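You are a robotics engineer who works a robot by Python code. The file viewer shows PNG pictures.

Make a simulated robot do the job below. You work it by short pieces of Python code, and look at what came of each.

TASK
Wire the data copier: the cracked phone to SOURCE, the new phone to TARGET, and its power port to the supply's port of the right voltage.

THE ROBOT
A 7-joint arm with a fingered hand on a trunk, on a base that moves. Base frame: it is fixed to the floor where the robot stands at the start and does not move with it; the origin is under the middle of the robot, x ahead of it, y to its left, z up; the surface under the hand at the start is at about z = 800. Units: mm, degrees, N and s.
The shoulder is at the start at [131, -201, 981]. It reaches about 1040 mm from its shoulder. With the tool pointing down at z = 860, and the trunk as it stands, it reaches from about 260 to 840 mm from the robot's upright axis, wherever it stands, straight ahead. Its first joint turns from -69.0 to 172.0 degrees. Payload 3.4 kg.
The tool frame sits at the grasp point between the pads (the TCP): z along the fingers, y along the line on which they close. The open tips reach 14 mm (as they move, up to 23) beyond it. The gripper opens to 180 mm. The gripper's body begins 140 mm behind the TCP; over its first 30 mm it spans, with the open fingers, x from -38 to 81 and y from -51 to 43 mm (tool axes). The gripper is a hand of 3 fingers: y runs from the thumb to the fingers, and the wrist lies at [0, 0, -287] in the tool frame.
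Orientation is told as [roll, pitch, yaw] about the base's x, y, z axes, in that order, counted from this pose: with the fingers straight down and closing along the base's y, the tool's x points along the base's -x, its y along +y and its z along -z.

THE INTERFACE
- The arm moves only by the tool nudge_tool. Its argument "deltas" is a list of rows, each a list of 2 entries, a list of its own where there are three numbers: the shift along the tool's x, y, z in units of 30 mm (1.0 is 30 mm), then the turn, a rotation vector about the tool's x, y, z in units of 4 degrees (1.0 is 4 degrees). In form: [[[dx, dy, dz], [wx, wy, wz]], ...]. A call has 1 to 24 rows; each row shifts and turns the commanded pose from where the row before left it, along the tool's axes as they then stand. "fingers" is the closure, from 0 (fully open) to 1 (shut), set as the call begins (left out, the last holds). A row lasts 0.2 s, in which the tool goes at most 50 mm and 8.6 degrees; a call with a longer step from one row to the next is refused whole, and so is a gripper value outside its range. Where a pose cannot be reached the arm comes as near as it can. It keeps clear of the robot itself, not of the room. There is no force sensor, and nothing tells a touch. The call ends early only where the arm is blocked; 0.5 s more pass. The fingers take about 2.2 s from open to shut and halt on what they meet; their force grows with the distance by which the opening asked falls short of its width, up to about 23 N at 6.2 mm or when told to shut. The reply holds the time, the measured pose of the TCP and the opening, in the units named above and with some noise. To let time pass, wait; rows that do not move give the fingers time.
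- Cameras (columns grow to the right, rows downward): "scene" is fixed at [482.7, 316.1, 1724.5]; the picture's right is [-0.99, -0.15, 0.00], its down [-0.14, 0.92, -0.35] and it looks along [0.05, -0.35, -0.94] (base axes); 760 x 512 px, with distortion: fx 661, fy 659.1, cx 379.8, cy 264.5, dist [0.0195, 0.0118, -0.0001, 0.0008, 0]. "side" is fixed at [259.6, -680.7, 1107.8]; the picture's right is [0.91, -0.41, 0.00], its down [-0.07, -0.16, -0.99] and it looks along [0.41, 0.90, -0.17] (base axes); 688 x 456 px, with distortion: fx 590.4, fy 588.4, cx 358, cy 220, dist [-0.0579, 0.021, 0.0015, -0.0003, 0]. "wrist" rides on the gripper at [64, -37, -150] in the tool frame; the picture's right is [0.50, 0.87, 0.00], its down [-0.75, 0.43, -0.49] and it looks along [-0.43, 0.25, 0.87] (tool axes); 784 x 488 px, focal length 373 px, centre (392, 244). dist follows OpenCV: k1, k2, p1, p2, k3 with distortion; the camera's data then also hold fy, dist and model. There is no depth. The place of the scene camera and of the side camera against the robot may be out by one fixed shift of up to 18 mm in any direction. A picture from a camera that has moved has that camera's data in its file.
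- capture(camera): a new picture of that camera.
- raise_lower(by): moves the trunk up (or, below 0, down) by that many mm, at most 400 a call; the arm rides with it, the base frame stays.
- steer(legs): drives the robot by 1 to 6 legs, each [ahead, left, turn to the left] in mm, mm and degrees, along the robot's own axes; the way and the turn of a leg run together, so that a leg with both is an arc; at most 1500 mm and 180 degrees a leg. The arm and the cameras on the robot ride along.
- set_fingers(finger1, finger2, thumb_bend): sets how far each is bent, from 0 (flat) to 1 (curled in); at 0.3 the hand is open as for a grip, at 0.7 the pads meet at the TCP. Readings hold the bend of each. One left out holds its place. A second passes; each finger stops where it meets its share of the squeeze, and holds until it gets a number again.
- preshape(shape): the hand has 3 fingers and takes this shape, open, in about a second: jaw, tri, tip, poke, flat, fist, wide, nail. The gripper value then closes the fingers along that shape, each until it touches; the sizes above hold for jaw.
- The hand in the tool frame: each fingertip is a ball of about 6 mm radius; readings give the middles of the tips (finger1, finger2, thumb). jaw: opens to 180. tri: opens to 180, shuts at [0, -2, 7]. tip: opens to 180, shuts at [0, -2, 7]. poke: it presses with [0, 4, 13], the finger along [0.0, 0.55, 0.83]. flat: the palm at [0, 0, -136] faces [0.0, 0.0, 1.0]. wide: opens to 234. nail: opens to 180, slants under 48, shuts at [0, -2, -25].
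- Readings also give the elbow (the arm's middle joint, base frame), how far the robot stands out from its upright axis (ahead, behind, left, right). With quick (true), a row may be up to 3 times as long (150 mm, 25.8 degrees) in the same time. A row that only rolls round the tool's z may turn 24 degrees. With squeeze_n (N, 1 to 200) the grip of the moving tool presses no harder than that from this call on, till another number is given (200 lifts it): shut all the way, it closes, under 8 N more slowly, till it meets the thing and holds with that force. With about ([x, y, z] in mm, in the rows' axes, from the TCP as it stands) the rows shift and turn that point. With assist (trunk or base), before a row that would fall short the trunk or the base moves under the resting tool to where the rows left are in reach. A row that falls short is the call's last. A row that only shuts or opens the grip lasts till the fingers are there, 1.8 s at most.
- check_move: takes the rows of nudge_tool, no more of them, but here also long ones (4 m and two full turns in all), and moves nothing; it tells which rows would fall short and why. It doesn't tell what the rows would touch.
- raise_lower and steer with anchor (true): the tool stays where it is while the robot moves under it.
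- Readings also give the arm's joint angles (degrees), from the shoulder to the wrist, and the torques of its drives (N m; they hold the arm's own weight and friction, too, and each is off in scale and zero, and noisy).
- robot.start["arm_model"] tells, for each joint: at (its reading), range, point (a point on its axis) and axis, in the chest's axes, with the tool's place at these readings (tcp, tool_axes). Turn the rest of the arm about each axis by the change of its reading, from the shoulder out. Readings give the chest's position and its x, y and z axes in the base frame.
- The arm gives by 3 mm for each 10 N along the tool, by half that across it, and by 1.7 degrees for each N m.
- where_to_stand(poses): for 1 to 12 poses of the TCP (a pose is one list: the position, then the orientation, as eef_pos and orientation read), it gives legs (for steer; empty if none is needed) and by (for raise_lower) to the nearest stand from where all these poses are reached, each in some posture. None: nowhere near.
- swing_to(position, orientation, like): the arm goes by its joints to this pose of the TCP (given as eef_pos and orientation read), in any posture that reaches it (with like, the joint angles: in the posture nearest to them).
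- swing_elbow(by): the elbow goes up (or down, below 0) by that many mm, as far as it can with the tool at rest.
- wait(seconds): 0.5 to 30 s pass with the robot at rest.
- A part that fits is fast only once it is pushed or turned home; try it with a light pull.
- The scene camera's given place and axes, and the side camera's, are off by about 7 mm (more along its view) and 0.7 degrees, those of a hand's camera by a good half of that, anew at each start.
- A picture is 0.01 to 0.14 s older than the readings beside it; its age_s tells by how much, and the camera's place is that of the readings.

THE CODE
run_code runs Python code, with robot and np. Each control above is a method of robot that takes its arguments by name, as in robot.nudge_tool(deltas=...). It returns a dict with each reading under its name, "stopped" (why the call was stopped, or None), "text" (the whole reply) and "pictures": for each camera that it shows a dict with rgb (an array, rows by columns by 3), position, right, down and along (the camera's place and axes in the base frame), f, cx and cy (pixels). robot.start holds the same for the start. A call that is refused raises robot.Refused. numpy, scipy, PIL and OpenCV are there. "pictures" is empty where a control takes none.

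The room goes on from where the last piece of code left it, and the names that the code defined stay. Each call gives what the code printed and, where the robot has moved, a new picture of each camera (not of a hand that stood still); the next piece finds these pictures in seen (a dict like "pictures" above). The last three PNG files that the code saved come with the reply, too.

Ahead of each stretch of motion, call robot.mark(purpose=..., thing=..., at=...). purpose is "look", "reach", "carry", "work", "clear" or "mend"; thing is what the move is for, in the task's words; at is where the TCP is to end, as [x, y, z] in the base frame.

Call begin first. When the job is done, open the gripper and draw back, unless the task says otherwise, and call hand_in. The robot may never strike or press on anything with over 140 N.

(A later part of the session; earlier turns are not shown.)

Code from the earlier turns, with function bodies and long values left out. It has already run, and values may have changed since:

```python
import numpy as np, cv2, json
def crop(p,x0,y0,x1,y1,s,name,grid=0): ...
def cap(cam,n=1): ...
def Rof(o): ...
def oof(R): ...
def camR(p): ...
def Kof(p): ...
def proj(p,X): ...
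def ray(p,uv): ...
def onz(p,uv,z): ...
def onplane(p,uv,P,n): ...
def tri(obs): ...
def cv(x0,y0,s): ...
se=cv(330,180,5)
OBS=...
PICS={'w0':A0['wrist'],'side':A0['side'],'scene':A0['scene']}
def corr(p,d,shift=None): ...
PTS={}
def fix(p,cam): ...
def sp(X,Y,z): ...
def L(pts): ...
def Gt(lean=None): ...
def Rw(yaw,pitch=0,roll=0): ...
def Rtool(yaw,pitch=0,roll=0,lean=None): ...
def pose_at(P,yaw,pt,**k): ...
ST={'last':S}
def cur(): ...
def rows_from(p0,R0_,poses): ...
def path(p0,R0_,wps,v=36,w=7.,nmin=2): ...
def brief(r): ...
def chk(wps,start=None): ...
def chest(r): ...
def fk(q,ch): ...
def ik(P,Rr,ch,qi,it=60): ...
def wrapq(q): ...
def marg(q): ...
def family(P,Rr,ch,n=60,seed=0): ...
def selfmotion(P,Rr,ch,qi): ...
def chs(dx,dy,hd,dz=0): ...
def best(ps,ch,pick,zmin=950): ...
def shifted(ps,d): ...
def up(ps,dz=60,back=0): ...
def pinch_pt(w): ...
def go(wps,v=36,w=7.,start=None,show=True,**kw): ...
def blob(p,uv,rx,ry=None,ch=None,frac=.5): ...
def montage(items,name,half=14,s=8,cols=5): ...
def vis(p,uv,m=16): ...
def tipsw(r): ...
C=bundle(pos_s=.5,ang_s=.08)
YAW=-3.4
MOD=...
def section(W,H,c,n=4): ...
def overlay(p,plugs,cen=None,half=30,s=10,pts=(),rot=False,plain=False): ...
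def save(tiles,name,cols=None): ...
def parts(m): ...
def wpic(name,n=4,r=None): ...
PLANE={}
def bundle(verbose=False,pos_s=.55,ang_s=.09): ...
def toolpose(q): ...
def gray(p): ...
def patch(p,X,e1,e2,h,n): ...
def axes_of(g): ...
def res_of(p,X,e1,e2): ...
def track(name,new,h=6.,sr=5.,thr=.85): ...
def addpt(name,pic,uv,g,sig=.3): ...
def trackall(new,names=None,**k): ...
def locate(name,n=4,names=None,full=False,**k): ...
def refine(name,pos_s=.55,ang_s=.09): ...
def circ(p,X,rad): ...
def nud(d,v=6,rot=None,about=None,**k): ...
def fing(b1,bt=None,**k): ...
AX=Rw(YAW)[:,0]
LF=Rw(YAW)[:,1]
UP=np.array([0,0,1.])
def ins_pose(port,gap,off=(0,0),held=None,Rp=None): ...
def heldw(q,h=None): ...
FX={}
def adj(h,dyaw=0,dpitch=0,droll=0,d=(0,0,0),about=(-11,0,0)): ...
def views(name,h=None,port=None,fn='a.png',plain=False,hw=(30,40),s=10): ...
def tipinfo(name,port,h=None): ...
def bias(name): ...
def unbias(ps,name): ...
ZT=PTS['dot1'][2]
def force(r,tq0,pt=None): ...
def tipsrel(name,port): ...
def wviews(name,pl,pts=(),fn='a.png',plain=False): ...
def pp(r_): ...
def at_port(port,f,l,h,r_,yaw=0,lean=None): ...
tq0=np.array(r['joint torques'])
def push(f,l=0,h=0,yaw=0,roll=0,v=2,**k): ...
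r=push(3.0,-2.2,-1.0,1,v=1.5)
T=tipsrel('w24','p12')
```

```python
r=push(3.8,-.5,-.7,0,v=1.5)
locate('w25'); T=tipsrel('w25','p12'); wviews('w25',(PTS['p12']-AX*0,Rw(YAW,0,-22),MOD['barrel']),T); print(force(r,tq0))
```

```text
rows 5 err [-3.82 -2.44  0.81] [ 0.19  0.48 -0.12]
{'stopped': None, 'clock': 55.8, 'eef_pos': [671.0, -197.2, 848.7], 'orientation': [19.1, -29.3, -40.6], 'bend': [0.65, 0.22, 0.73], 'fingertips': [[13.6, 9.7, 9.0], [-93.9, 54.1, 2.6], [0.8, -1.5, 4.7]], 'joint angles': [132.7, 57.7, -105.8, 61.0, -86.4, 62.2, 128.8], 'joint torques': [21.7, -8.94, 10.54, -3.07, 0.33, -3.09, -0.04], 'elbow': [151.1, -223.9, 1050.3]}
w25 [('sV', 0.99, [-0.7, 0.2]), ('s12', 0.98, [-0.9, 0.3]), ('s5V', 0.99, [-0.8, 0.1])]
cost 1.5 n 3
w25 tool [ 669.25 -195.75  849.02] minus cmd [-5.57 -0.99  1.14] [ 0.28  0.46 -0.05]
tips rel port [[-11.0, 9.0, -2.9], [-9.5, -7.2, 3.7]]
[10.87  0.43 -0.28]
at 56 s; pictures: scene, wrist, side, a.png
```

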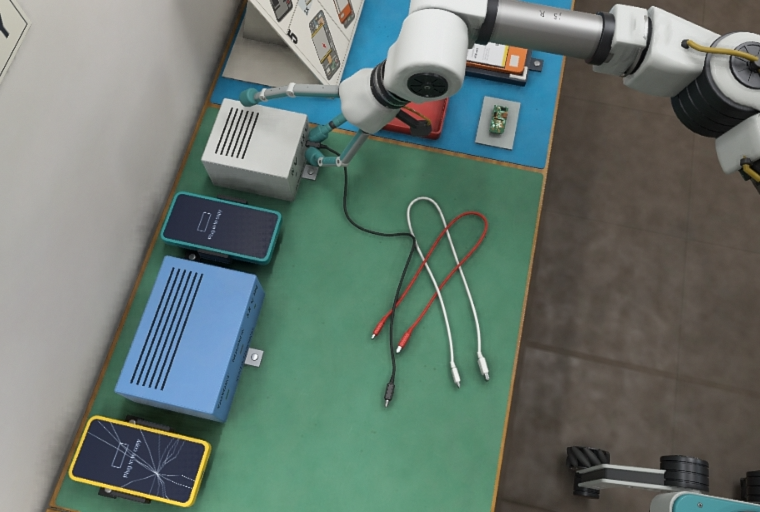

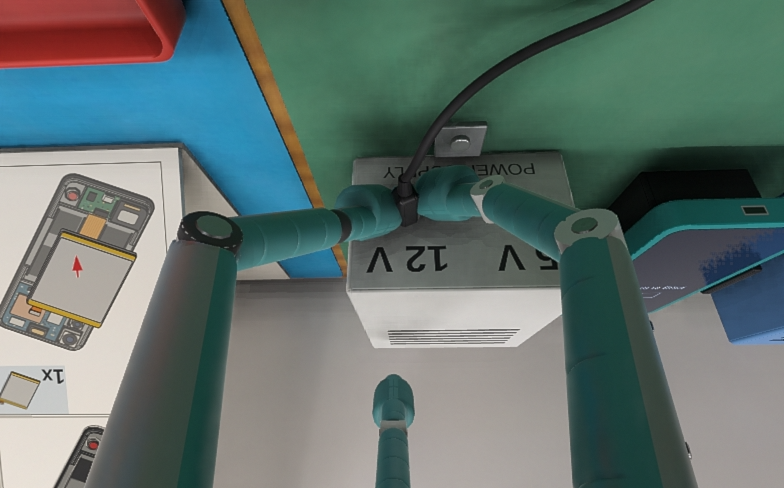

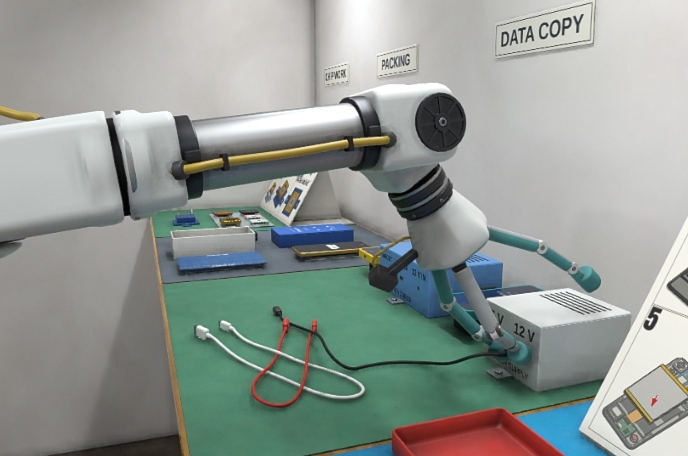

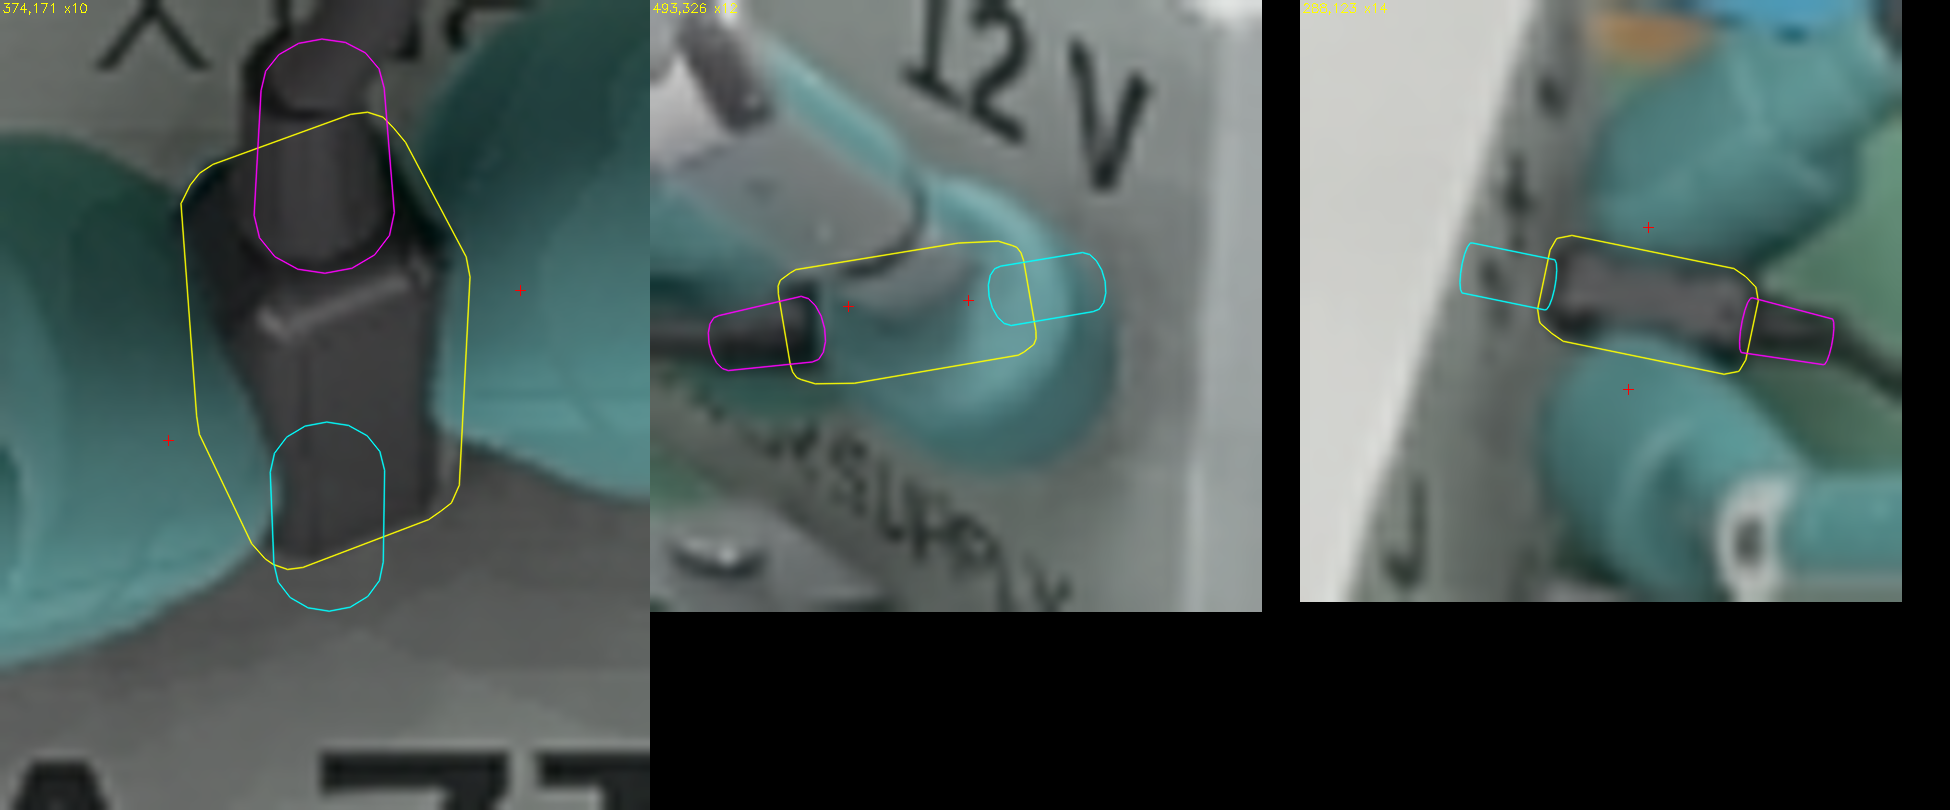

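```python
r=push(1.6,.3,-.3,0,v=1.5,show=False)
locate('w26'); T=tipsrel('w26','p12'); wviews('w26',(PTS['p12']-AX*0,Rw(YAW,0,-22),MOD['barrel']),T); print(force(r,tq0))
```

```text
rows 3 err [-4.74 -2.84  1.01] [ 0.32  0.5  -0.27]
w26 [('sV', 0.99, [-0.6, -0.0]), ('s12', 0.99, [-0.8, 0.1]), ('s5V', 0.99, [-0.7, -0.1])]
cost 1.2 n 3
w26 tool [ 670.71 -195.98  848.38] minus cmd [-5.73 -1.42  0.79] [ 0.33  0.42 -0.16]
tips rel port [[-9.5, 8.8, -3.6], [-8.0, -7.4, 3.0]]
[12.2   1.01 -1.94]
at 57 s; pictures: scene, wrist, side, a.png
```

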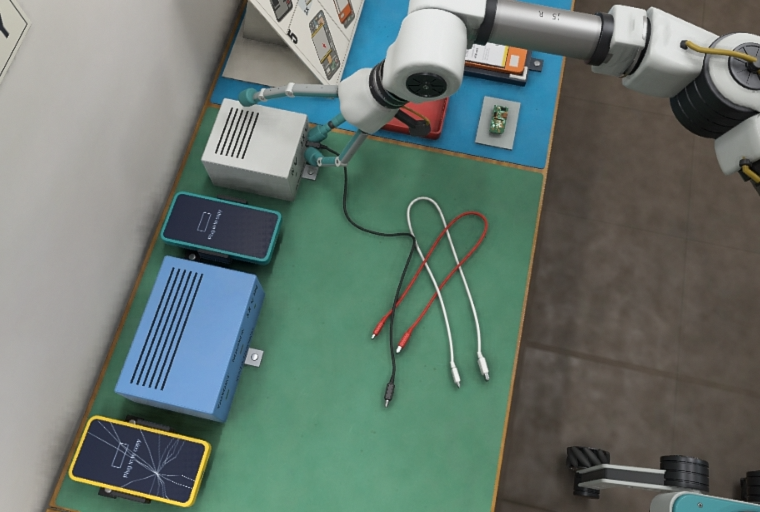

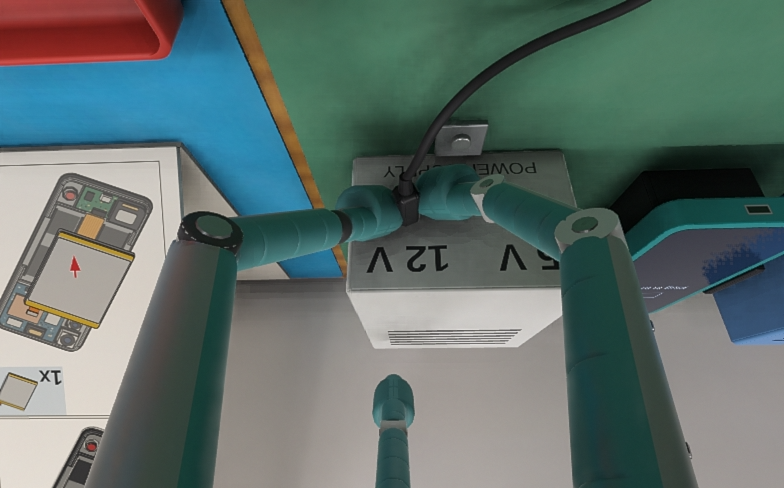

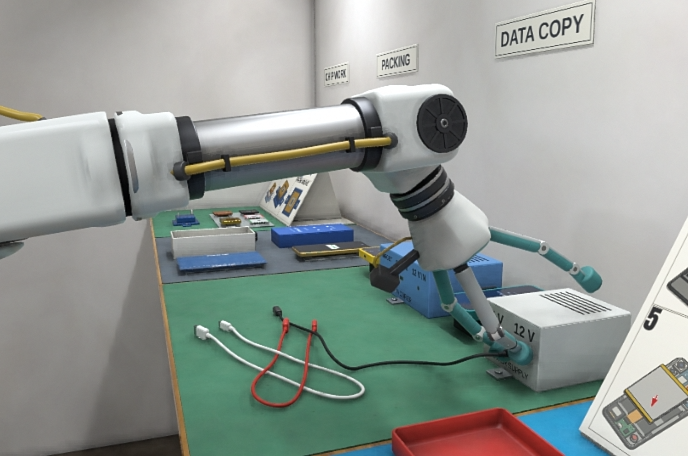

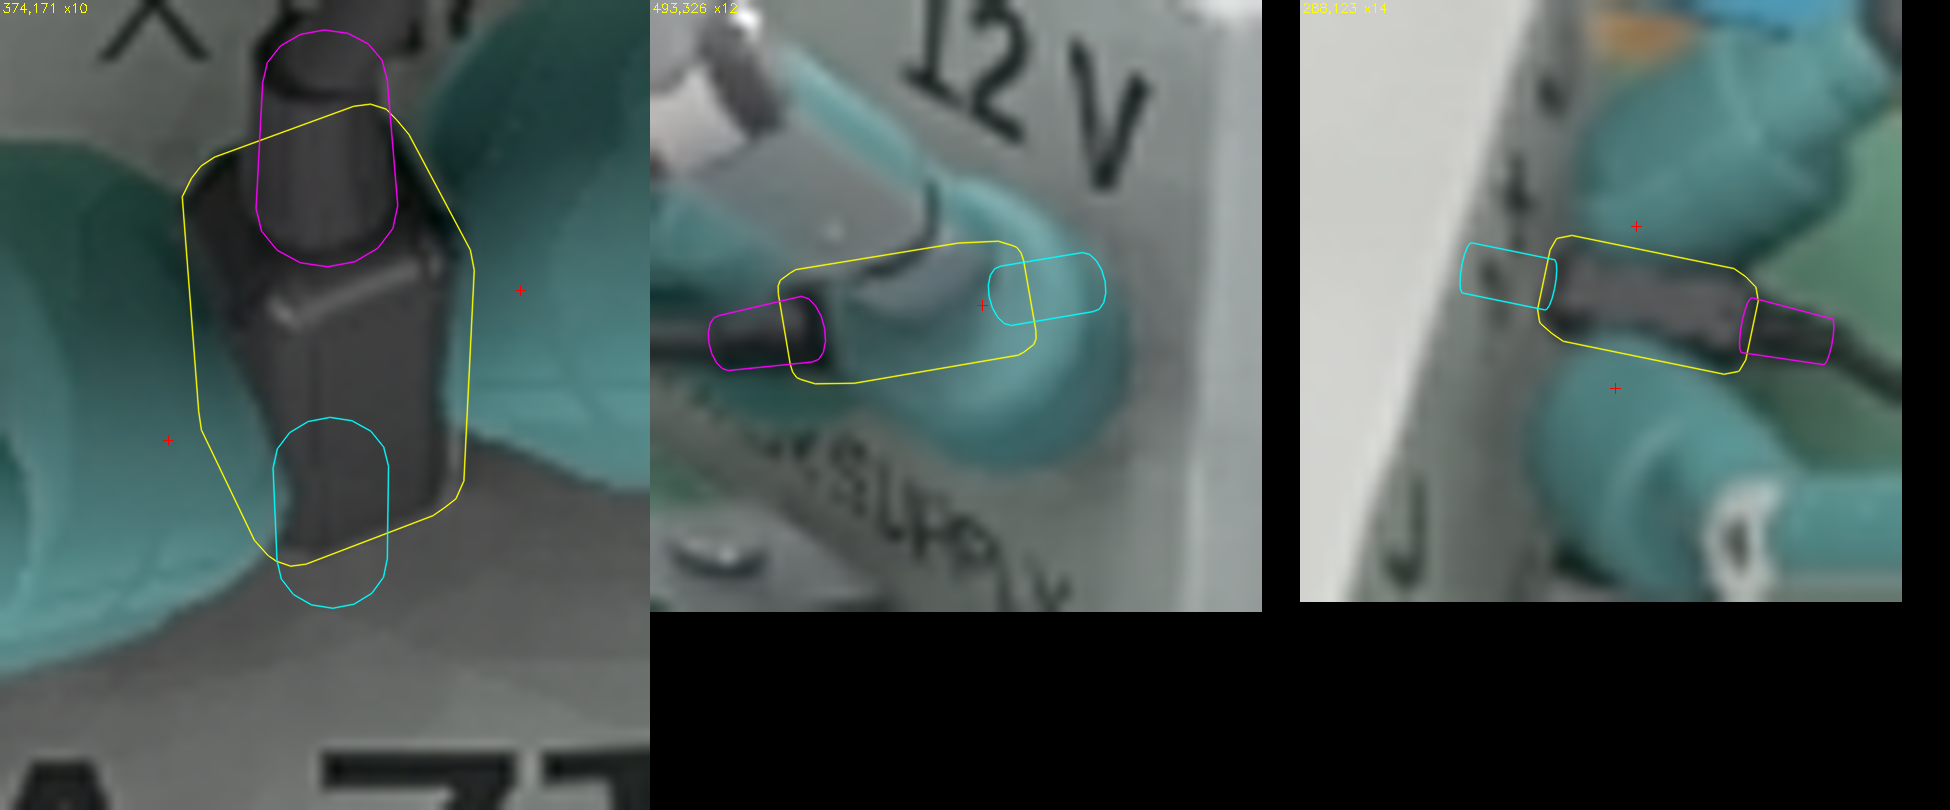

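```python
P,R=ST['cmd']
robot.mark(purpose='clear',thing="let go of the plug in the supply",at=(P-AX*25+UP*35).round().tolist())
go([(P-AX*5.5+LF*2.5+UP*1,R)],v=5,show=False)
fing(.656)
K2=(onz(C['scene'],se(289,1098),ZT+5.25),Rw(90.),MOD['barrel']); print(K2[0])
g2=pose_at([K2[0][0],K2[0][1]-13.5,ZT+7.8],90.,pp(17))
robot.mark(purpose='reach',thing="black power cable, second plug",at=g2[0].round().tolist())
P,R=ST['cmd']
r=go([(P-AX*8+UP*22,R),(np.array([600,-110,915.]),Rtool(15)),(np.array([520,70,900.]),Rtool(75)),(g2[0]+[0,-12,35],g2[1]),(g2[0]+[0,0,12],g2[1])],v=36,w=7)
locate('w27')
for c in ['side','scene']: FX['w27',c]=cap(c,8)
P,R=toolpose(C['w27']); T=P+PICS['w27']['tips'][[0,2]]@R.T; print(T)
pl=(PTS['p12'],Rw(YAW,0,-22),MOD['barrel'])
save([overlay(C['w27'],[K2],half=(45,40),s=8,pts=T),overlay(fix(FX['w27','side'],'side'),[pl],half=(25,25),s=12),overlay(fix(FX['w27','scene'],'scene'),[pl],half=(21,21),s=14)],'a.png')
save([overlay(fix(FX['w27','side'],'side'),[pl],half=(25,25),s=12,plain=True),overlay(fix(FX['w27','scene'],'scene'),[pl],half=(21,21),s=14,plain=True)],'b.png')
```

```text
rows 3 err [-1.09 -1.96  1.21] [ 0.25  0.02 -0.12]
bend [0.65, 0.22, 0.65] tips [[16.4, 8.9, 7.8], [0.0, -17.3, 7.9]] centres 30.91 tq [21.52, -5.43, 9.15, -1.99, 0.62, -0.37, -0.06] None
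[496.42 164.05 806.25]
rows 18 err [2.28 2.62 0.23] [ 0.38  0.16 -0.22]
{'stopped': None, 'clock': 63.2, 'eef_pos': [498.7, 156.0, 831.8], 'orientation': [19.7, -30.0, 54.4], 'bend': [0.65, 0.22, 0.65], 'fingertips': [[16.4, 8.9, 7.8], [-93.9, 54.1, 2.6], [0.2, -18.4, 6.4]], 'joint angles': [120.0, 51.1, -94.1, 79.8, -54.3, 76.5, 55.8], 'joint torques': [22.11, -1.98, 9.96, -1.73, 0.91, -0.2, -0.05], 'elbow': [194.7, -194.6, 1018.9]}
w27 []
w27 tool [498.2  156.07 832.32] minus cmd [1.79 2.69 0.75] [ 0.32  0.22 -0.26]
[[482.23 152.69 820.38]
 [513.98 152.05 821.62]]
at 63 s; pictures: scene, wrist, side, b.png
```

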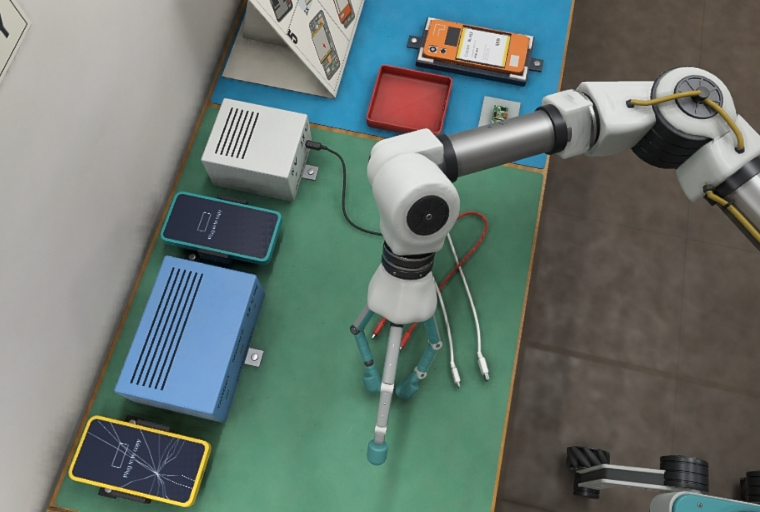

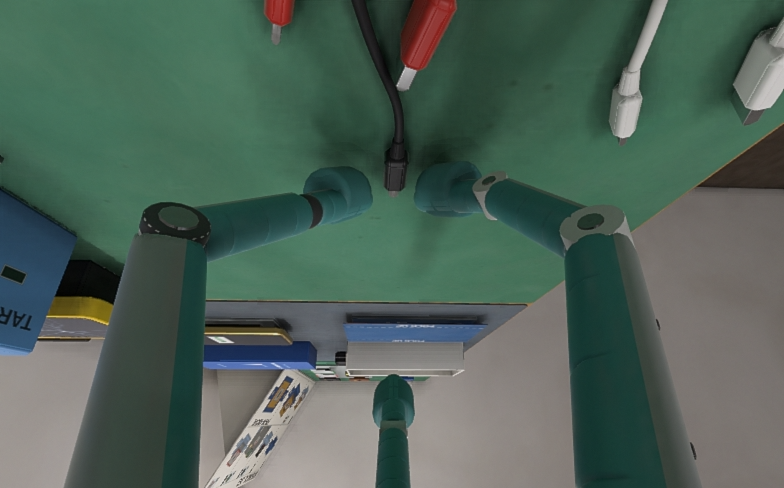

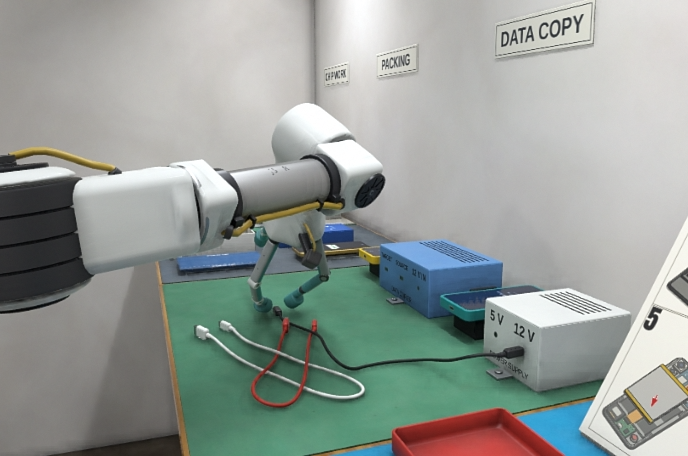

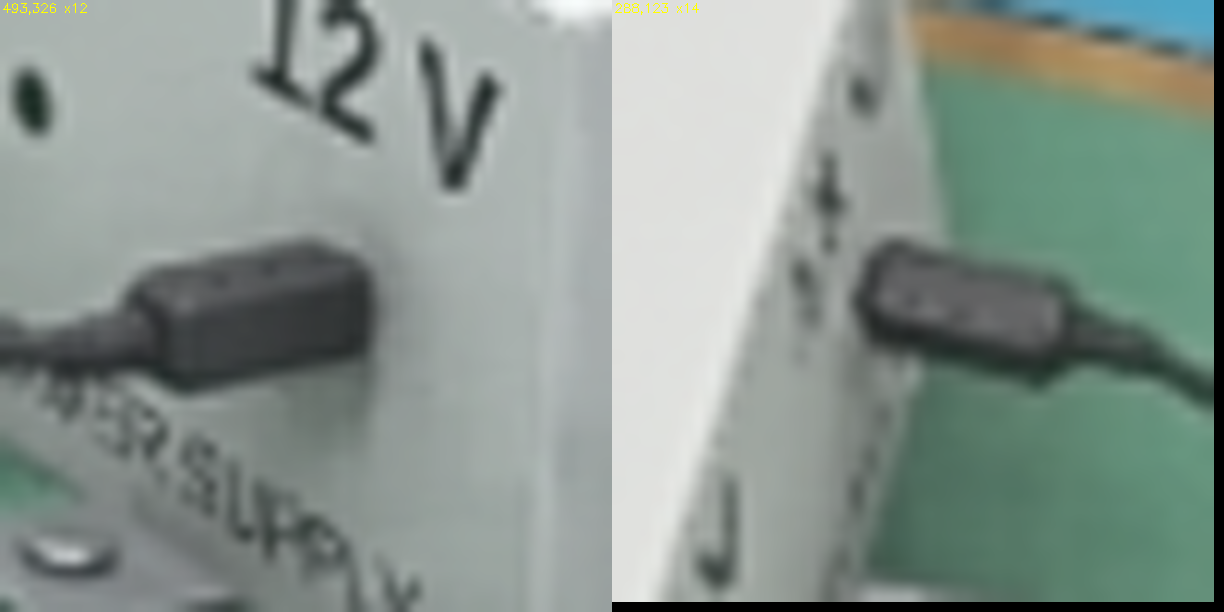

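```python
for n in ['dot1','dot2','dot4','ptgt']: print(n,proj(C['w27'],PTS[n])[0],track(n,'w27',h=4,sr=4,thr=.5))
def ready(name):
    for c in ['side','scene']:
        if (name,c) not in FX: FX[name,c]=cap(c,8)
    return fix(FX[name,'side'],'side'),fix(FX[name,'scene'],'scene')
sq,cq=ready('w27'); pl=(PTS['p12'],Rw(YAW,0,-22),MOD['barrel'])
save([overlay(sq,[pl],half=(25,25),s=12),overlay(cq,[pl],half=(21,21),s=14)],'b.png')
```

```text
dot1 [550.08  87.39] (array([547.35,  87.05]), np.float32(0.8566069), (np.float64(1.0663215219974518), np.float64(-0.17100738584995234)))
dot2 [515.54  83.37] (array([512.47,  82.72]), np.float32(0.7475608), (np.float64(1.2058258831501014), np.float64(-0.30649577975273123)))
dot4 [491.01 125.62] (array([489.39, 126.08]), np.float32(0.5107567), (np.float64(0.6262053936719898), np.float64(0.26637945771217364)))
ptgt [ 13.56 275.07] None
at 63 s; pictures: b.png
```

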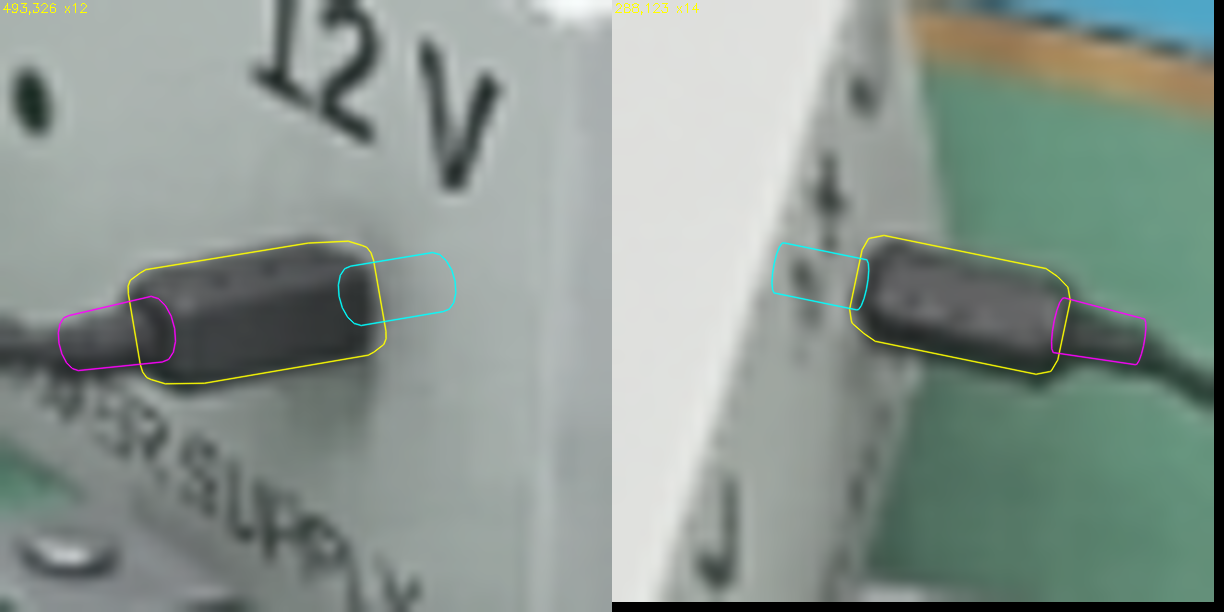

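```python
def track(name,new,h=5.,sr=4.,thr=None):
    g=PLANE[name]; e1,e2=axes_of(g); X=PTS[name]; q=C[new]; st=.2; thr=thr or (.7 if g=='mat' else .85)
    refs=[c for c in OBS[name] if c!=new and c[0]=='w']
    if not refs: return
    n1=int(round(2*h/st))+1; b=patch(q,X,e1,e2,h+sr,int(round(2*(h+sr)/st))+1)
    if b is None: return
    a=None
    for ref in sorted(refs,key=lambda c:res_of(C[c],X,e1,e2)):
        a=patch(C[ref],onplane(C[ref],OBS[name][ref],X,np.cross(e1,e2)),e1,e2,h+sr,b.shape[0])
        if a is not None: break
    if a is None: return
    ra,rb=res_of(C[ref],X,e1,e2),res_of(q,X,e1,e2); m=max(ra,rb)
    a=cv2.GaussianBlur(a,(0,0),(.6*np.sqrt(m*m-ra*ra)+.2)/st); b=cv2.GaussianBlur(b,(0,0),(.6*np.sqrt(m*m-rb*rb)+.2)/st)
    if g=='mat': a=a-cv2.GaussianBlur(a,(0,0),2.5/st); b=b-cv2.GaussianBlur(b,(0,0),2.5/st)
    k=int(round(sr/st)); a=a[k:-k,k:-k]
    cc=cv2.matchTemplate(b,a,cv2.TM_CCOEFF_NORMED); iy,ix=np.unravel_index(cc.argmax(),cc.shape)
    if cc.max()<thr or min(ix,iy)<1 or max(ix,iy)>cc.shape[0]-2: return
    sub=lambda l,c,r:(l-r)/(2*(l-2*c+r))
    dx=(ix+sub(*cc[iy,ix-1:ix+2]))*st-sr; dy=(iy+sub(*cc[iy-1:iy+2,ix]))*st-sr
    return proj(q,X+dx*e1+dy*e2)[0],cc.max(),(dx,dy)
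trackall('w27'); OBS['ptgt']['w27']=tuple(blob(PICS['w27'],(14,275),13,12)); print(OBS['ptgt']['w27'])
P,R=refine('w27'); T=P+PICS['w27']['tips'][[0,2]]@R.T; print(T)
save([overlay(C['w27'],[K2],half=(45,40),s=9,pts=T),overlay(sq,[K2],half=(25,25),s=12)],'a.png')
```

```text
w27 [('dot1', 0.94, [1.0, -0.2]), ('dot2', 0.93, [1.1, -0.3])]
(np.float64(12.909468168882967), np.float64(274.09562212105686))
cost 1.9 n 3
w27 tool [497.39 155.79 832.91] minus cmd [0.97 2.41 1.34] [ 0.34  0.22 -0.24]
[[481.42 152.42 820.97]
 [513.17 151.78 822.21]]
at 63 s; pictures: a.png
```

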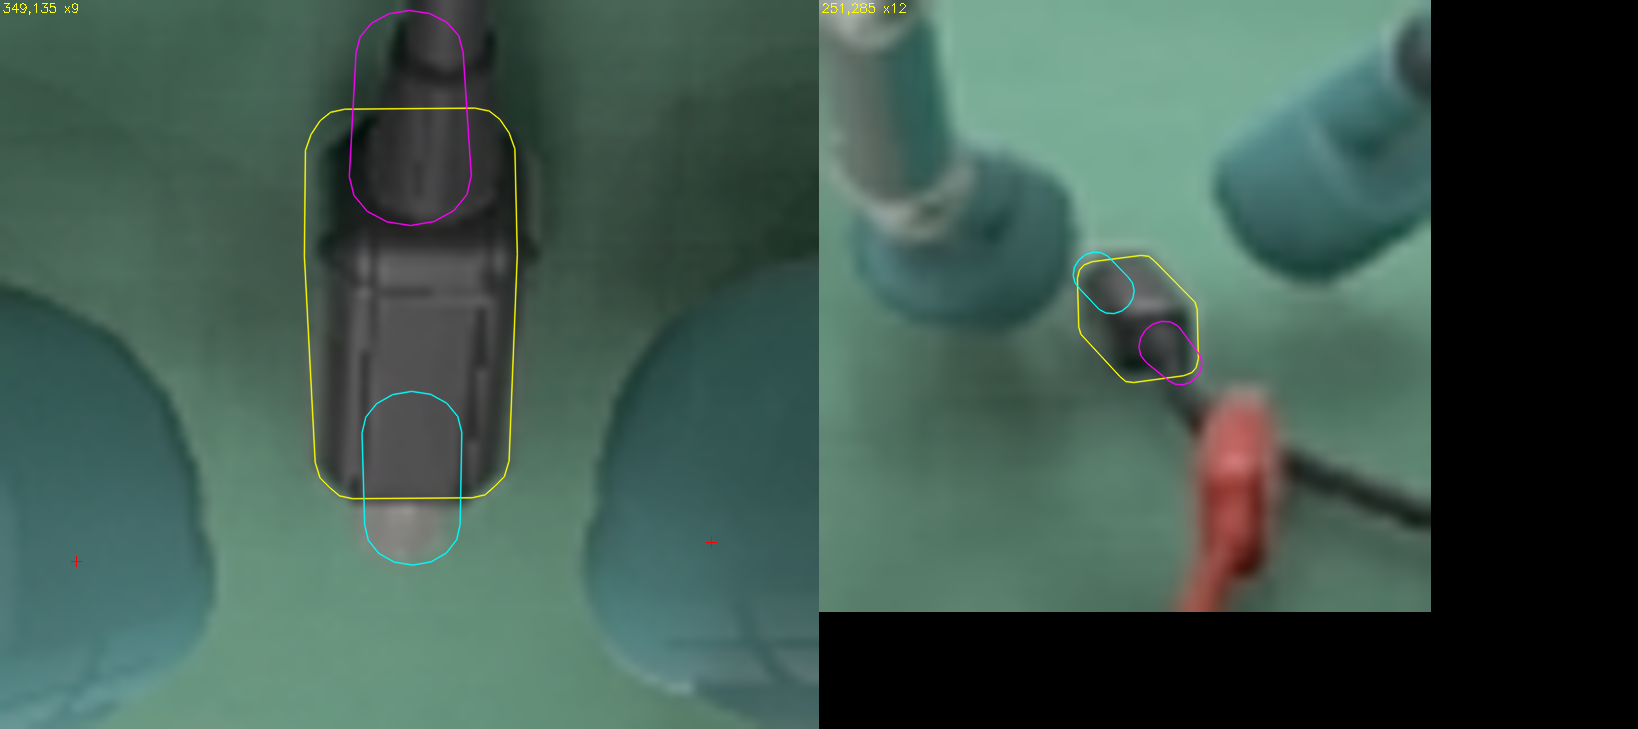

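```python
K2=(np.array([496.3,164.2,ZT+5.25]),Rw(87.5),MOD['barrel'])
fing(.666)
g2=pose_at(K2[0]-K2[1][:,0]*14.5+[0,0,7.2-5.25],87.5,pp(15.3))
r=go([unbias(g2,'w27')],v=6)
tq0=np.array(r['joint torques'])
P,R=locate('w28'); T=P+PICS['w28']['tips'][[0,2]]@R.T; print((T-K2[0])@K2[1],T[:,2]-ZT)
save([overlay(C['w28'],[K2],half=(45,40),s=9,pts=T)],'a.png')
```

```text
bend [0.66, 0.22, 0.66] tips [[13.8, 8.1, 7.4], [0.5, -16.5, 6.9]] centres 27.97 tq [23.03, -1.2, 9.83, -1.42, 0.95, -0.13, -0.09] None
rows 5 err [ 0.01 -0.73  1.96] [ 0.41 -0.05 -0.06]
{'stopped': None, 'clock': 65.5, 'eef_pos': [494.8, 148.7, 819.1], 'orientation': [19.1, -30.0, 52.6], 'bend': [0.66, 0.22, 0.66], 'fingertips': [[13.8, 8.1, 7.4], [-93.9, 54.1, 2.6], [0.5, -16.5, 6.9]], 'joint angles': [119.2, 53.2, -94.3, 82.4, -55.8, 74.0, 57.4], 'joint torques': [21.65, -1.26, 10.0, -1.1, 0.9, -0.21, -0.06], 'elbow': [180.6, -203.3, 1011.8]}
w28 [('ptgt', 0.99, [-0.0, -0.4]), ('dot1', 0.93, [0.2, -0.2]), ('dot2', 0.84, [0.2, -0.2])]
cost 0.3 n 3
w28 tool [494.27 148.42 819.68] minus cmd [-0.51 -1.02  2.54] [ 0.4  -0.1  -0.02]
[[-18.12  15.18   2.76]
 [-18.94 -12.77   2.87]] [8.01 8.12]
at 66 s; pictures: scene, wrist, side, a.png
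```

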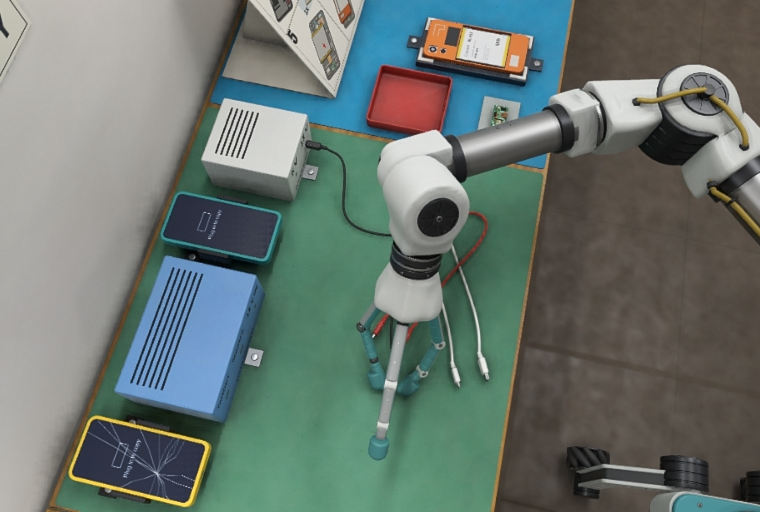

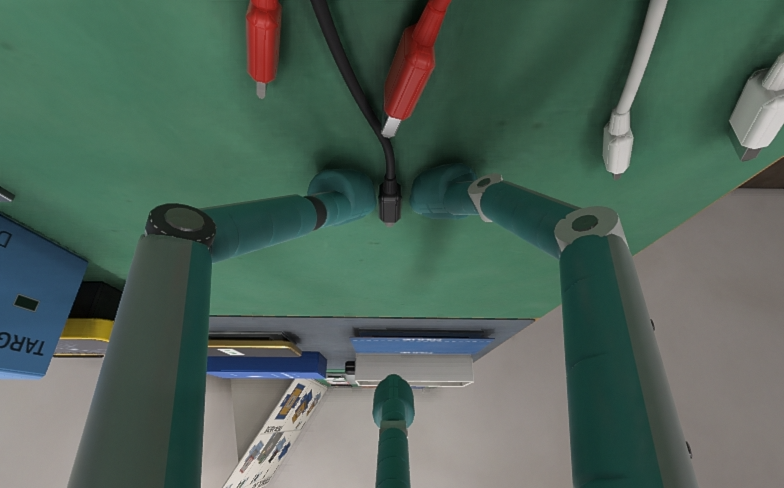

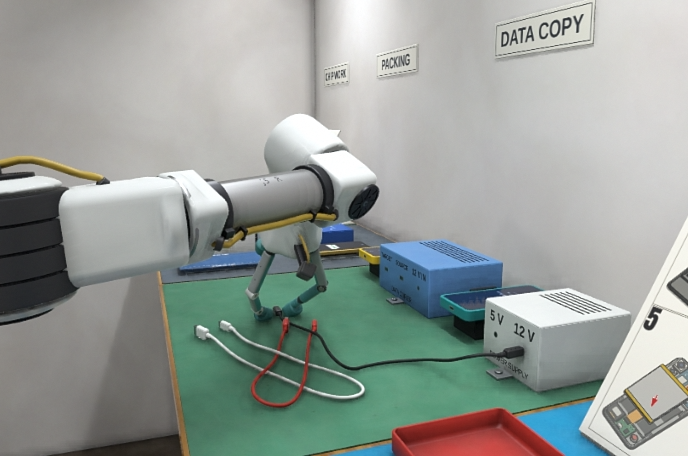

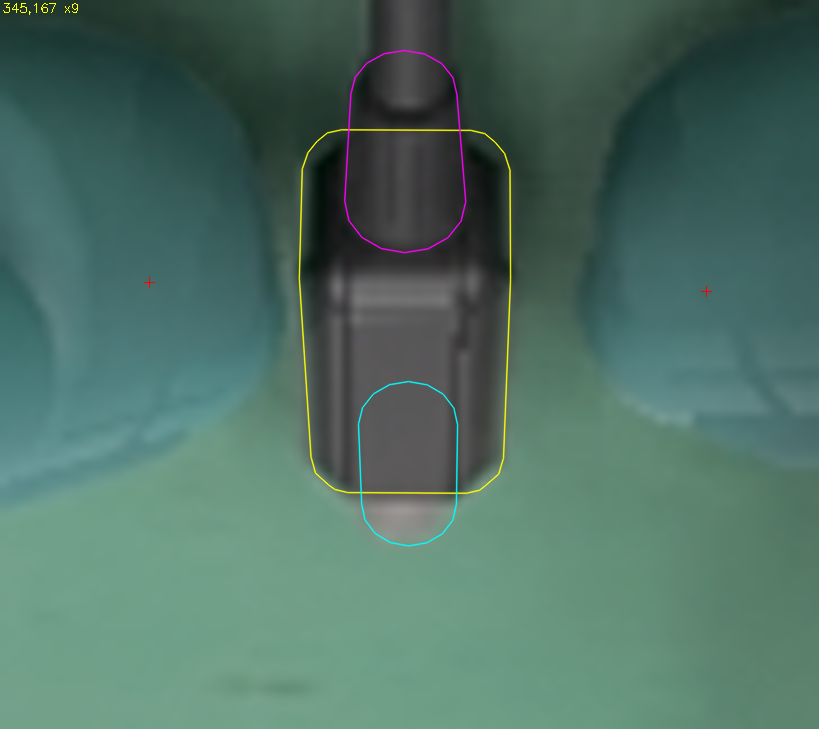

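```python
r=nud(K2[1]@[2.6,-.9,-1.1],v=4)
P,R=locate('w29'); T=P+PICS['w29']['tips'][[0,2]]@R.T; print((T-K2[0])@K2[1],T[:,2]-ZT,force(r,tq0))
m=((T-K2[0])@K2[1]).mean(0)
if -17.5<m[0]<-12 and abs(m[1])<2 and m[2]<3.2:
    r=fing(.72,.71)
    P,R=locate('w30'); T=P+PICS['w30']['tips'][[0,2]]@R.T; print((T-K2[0])@K2[1])
    wviews('w30',K2,T)
```

```text
rows 2 err [-0.3  -1.79  1.86] [ 0.28 -0.06 -0.11]
{'stopped': None, 'clock': 66.3, 'eef_pos': [495.5, 150.2, 817.9], 'orientation': [19.0, -29.9, 52.6], 'bend': [0.66, 0.22, 0.66], 'fingertips': [[12.7, 7.9, 6.7], [-93.9, 54.1, 2.6], [0.0, -15.4, 7.0]], 'joint angles': [119.0, 53.0, -94.3, 82.4, -55.9, 73.8, 57.6], 'joint torques': [20.38, -2.64, 9.07, -0.57, 0.66, -0.14, -0.02], 'elbow': [186.2, -200.9, 1012.0]}
w29 [('dot1', 0.87, [0.3, -0.9]), ('dot2', 0.81, [0.3, -0.9])]
cost 0.7 n 2
w29 tool [494.85 150.91 818.62] minus cmd [-0.95 -1.08  2.58] [ 0.37 -0.08 -0.07]
[[-15.3   14.01   2.77]
 [-15.59 -12.52   2.29]] [8.02 7.54] [-0.14  1.53 -2.61]
bend [0.74, 0.22, 0.69] tips [[-8.8, 2.2, 0.5], [-0.2, -13.6, 9.2]] centres 19.98 tq [19.45, -2.23, 7.91, -1.89, -0.03, -0.31, -0.07] None
w30 [('dot1', 0.93, [-0.6, 0.1]), ('dot2', 0.85, [-0.6, 0.1]), ('dot4', 0.83, [-1.3, 0.7])]
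cost 4.0 n 3
w30 tool [494.76 151.18 817.92] minus cmd [-1.04 -0.81  1.88] [ 0.38 -0.17 -0.09]
[[ -5.64  -1.48  16.29]
 [-13.18 -10.99   0.41]]
at 68 s; pictures: scene, wrist, side, a.png
```

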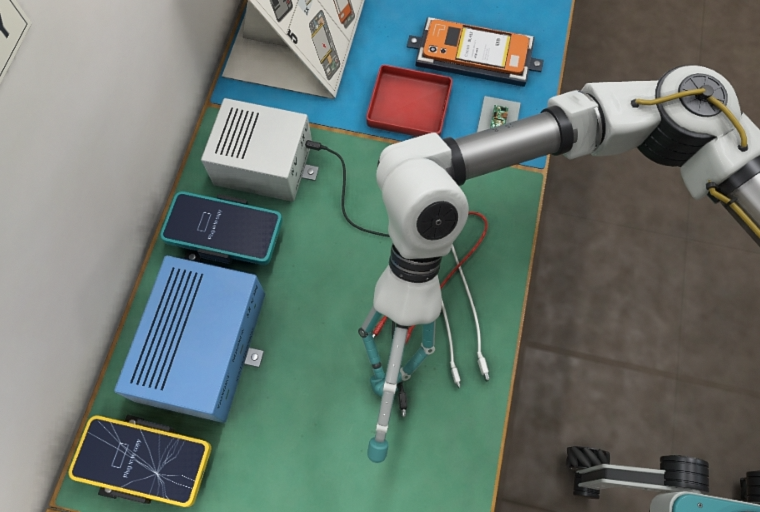

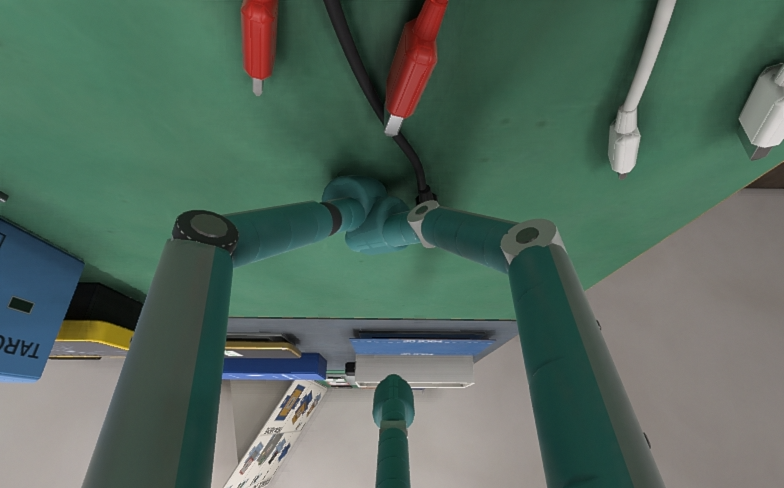

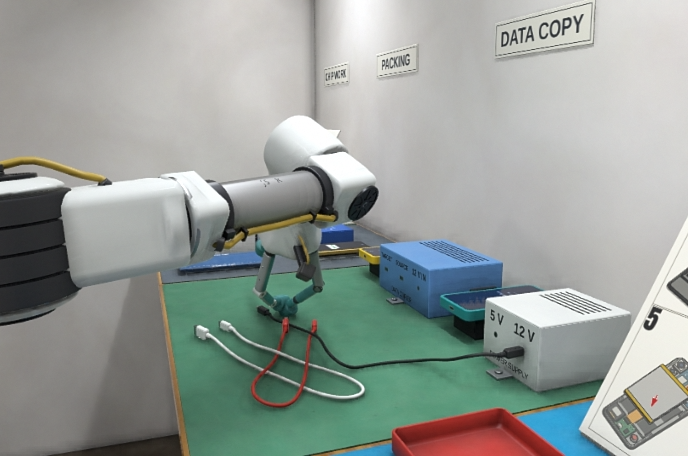

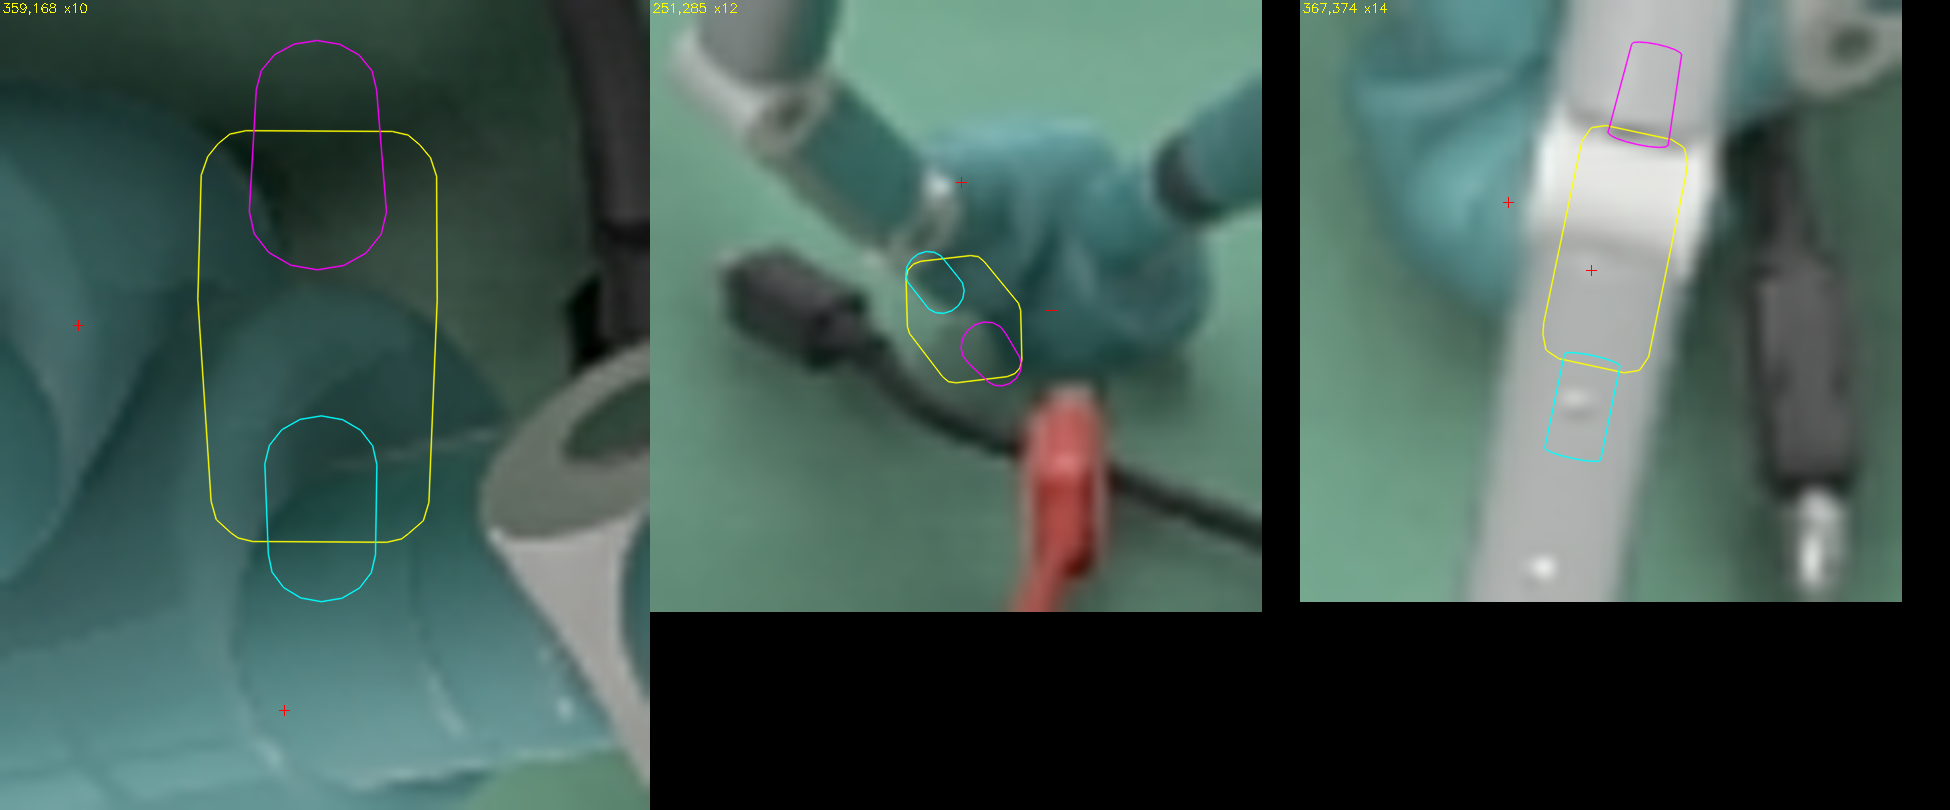

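```python
sq,cq=ready('w30'); ee=lambda X,Y:(367+(X-1300)/14-.5,374+Y/14-.5)
A_,B_=onz(cq,ee(1792,262),ZT+5.25),onz(cq,ee(1814,490),ZT+5.25); d=B_-A_; hd=np.degrees(np.arctan2(d[1],d[0])); print(A_,B_,hd)
K2=(B_,Rw(hd),MOD['barrel'])
g2=pose_at(K2[0]-K2[1][:,0]*12.5+[0,0,7.8-5.25],hd,pp(15.3))
robot.mark(purpose='mend',thing='pick up the second power plug again',at=g2[0].round().tolist())
P,R=ST['cmd']
r=go([(P+[0,0,16],R),(g2[0]+[0,0,13],g2[1])],v=12,w=4,show=False)
fing(.666)
P,R=locate('w31'); T=P+PICS['w31']['tips'][[0,2]]@R.T; print((T-K2[0])@K2[1],T[:,2]-ZT)
wviews('w31',K2,T)
```

```text
[478.66 151.58 806.25] [473.21 172.9  806.25] 104.35072565359701
rows 8 err [-0.78 -0.76  1.62] [ 0.05  0.08 -0.02]
bend [0.66, 0.22, 0.66] tips [[13.2, 8.4, 7.1], [-0.4, -15.7, 8.0]] centres 27.69 tq [23.39, -1.32, 9.64, -1.33, 0.96, -0.04, -0.03] None
w31 [('dot1', 0.89, [0.1, -0.5]), ('dot2', 0.82, [0.3, -0.4])]
cost 0.7 n 2
w31 tool [475.67 161.01 834.15] minus cmd [-0.1  -1.86  2.06] [ 0.1   0.12 -0.12]
[[-13.94  14.46  17.95]
 [-13.7  -13.22  17.02]] [23.2  22.27]
at 71 s; pictures: scene, wrist, side, a.png
```

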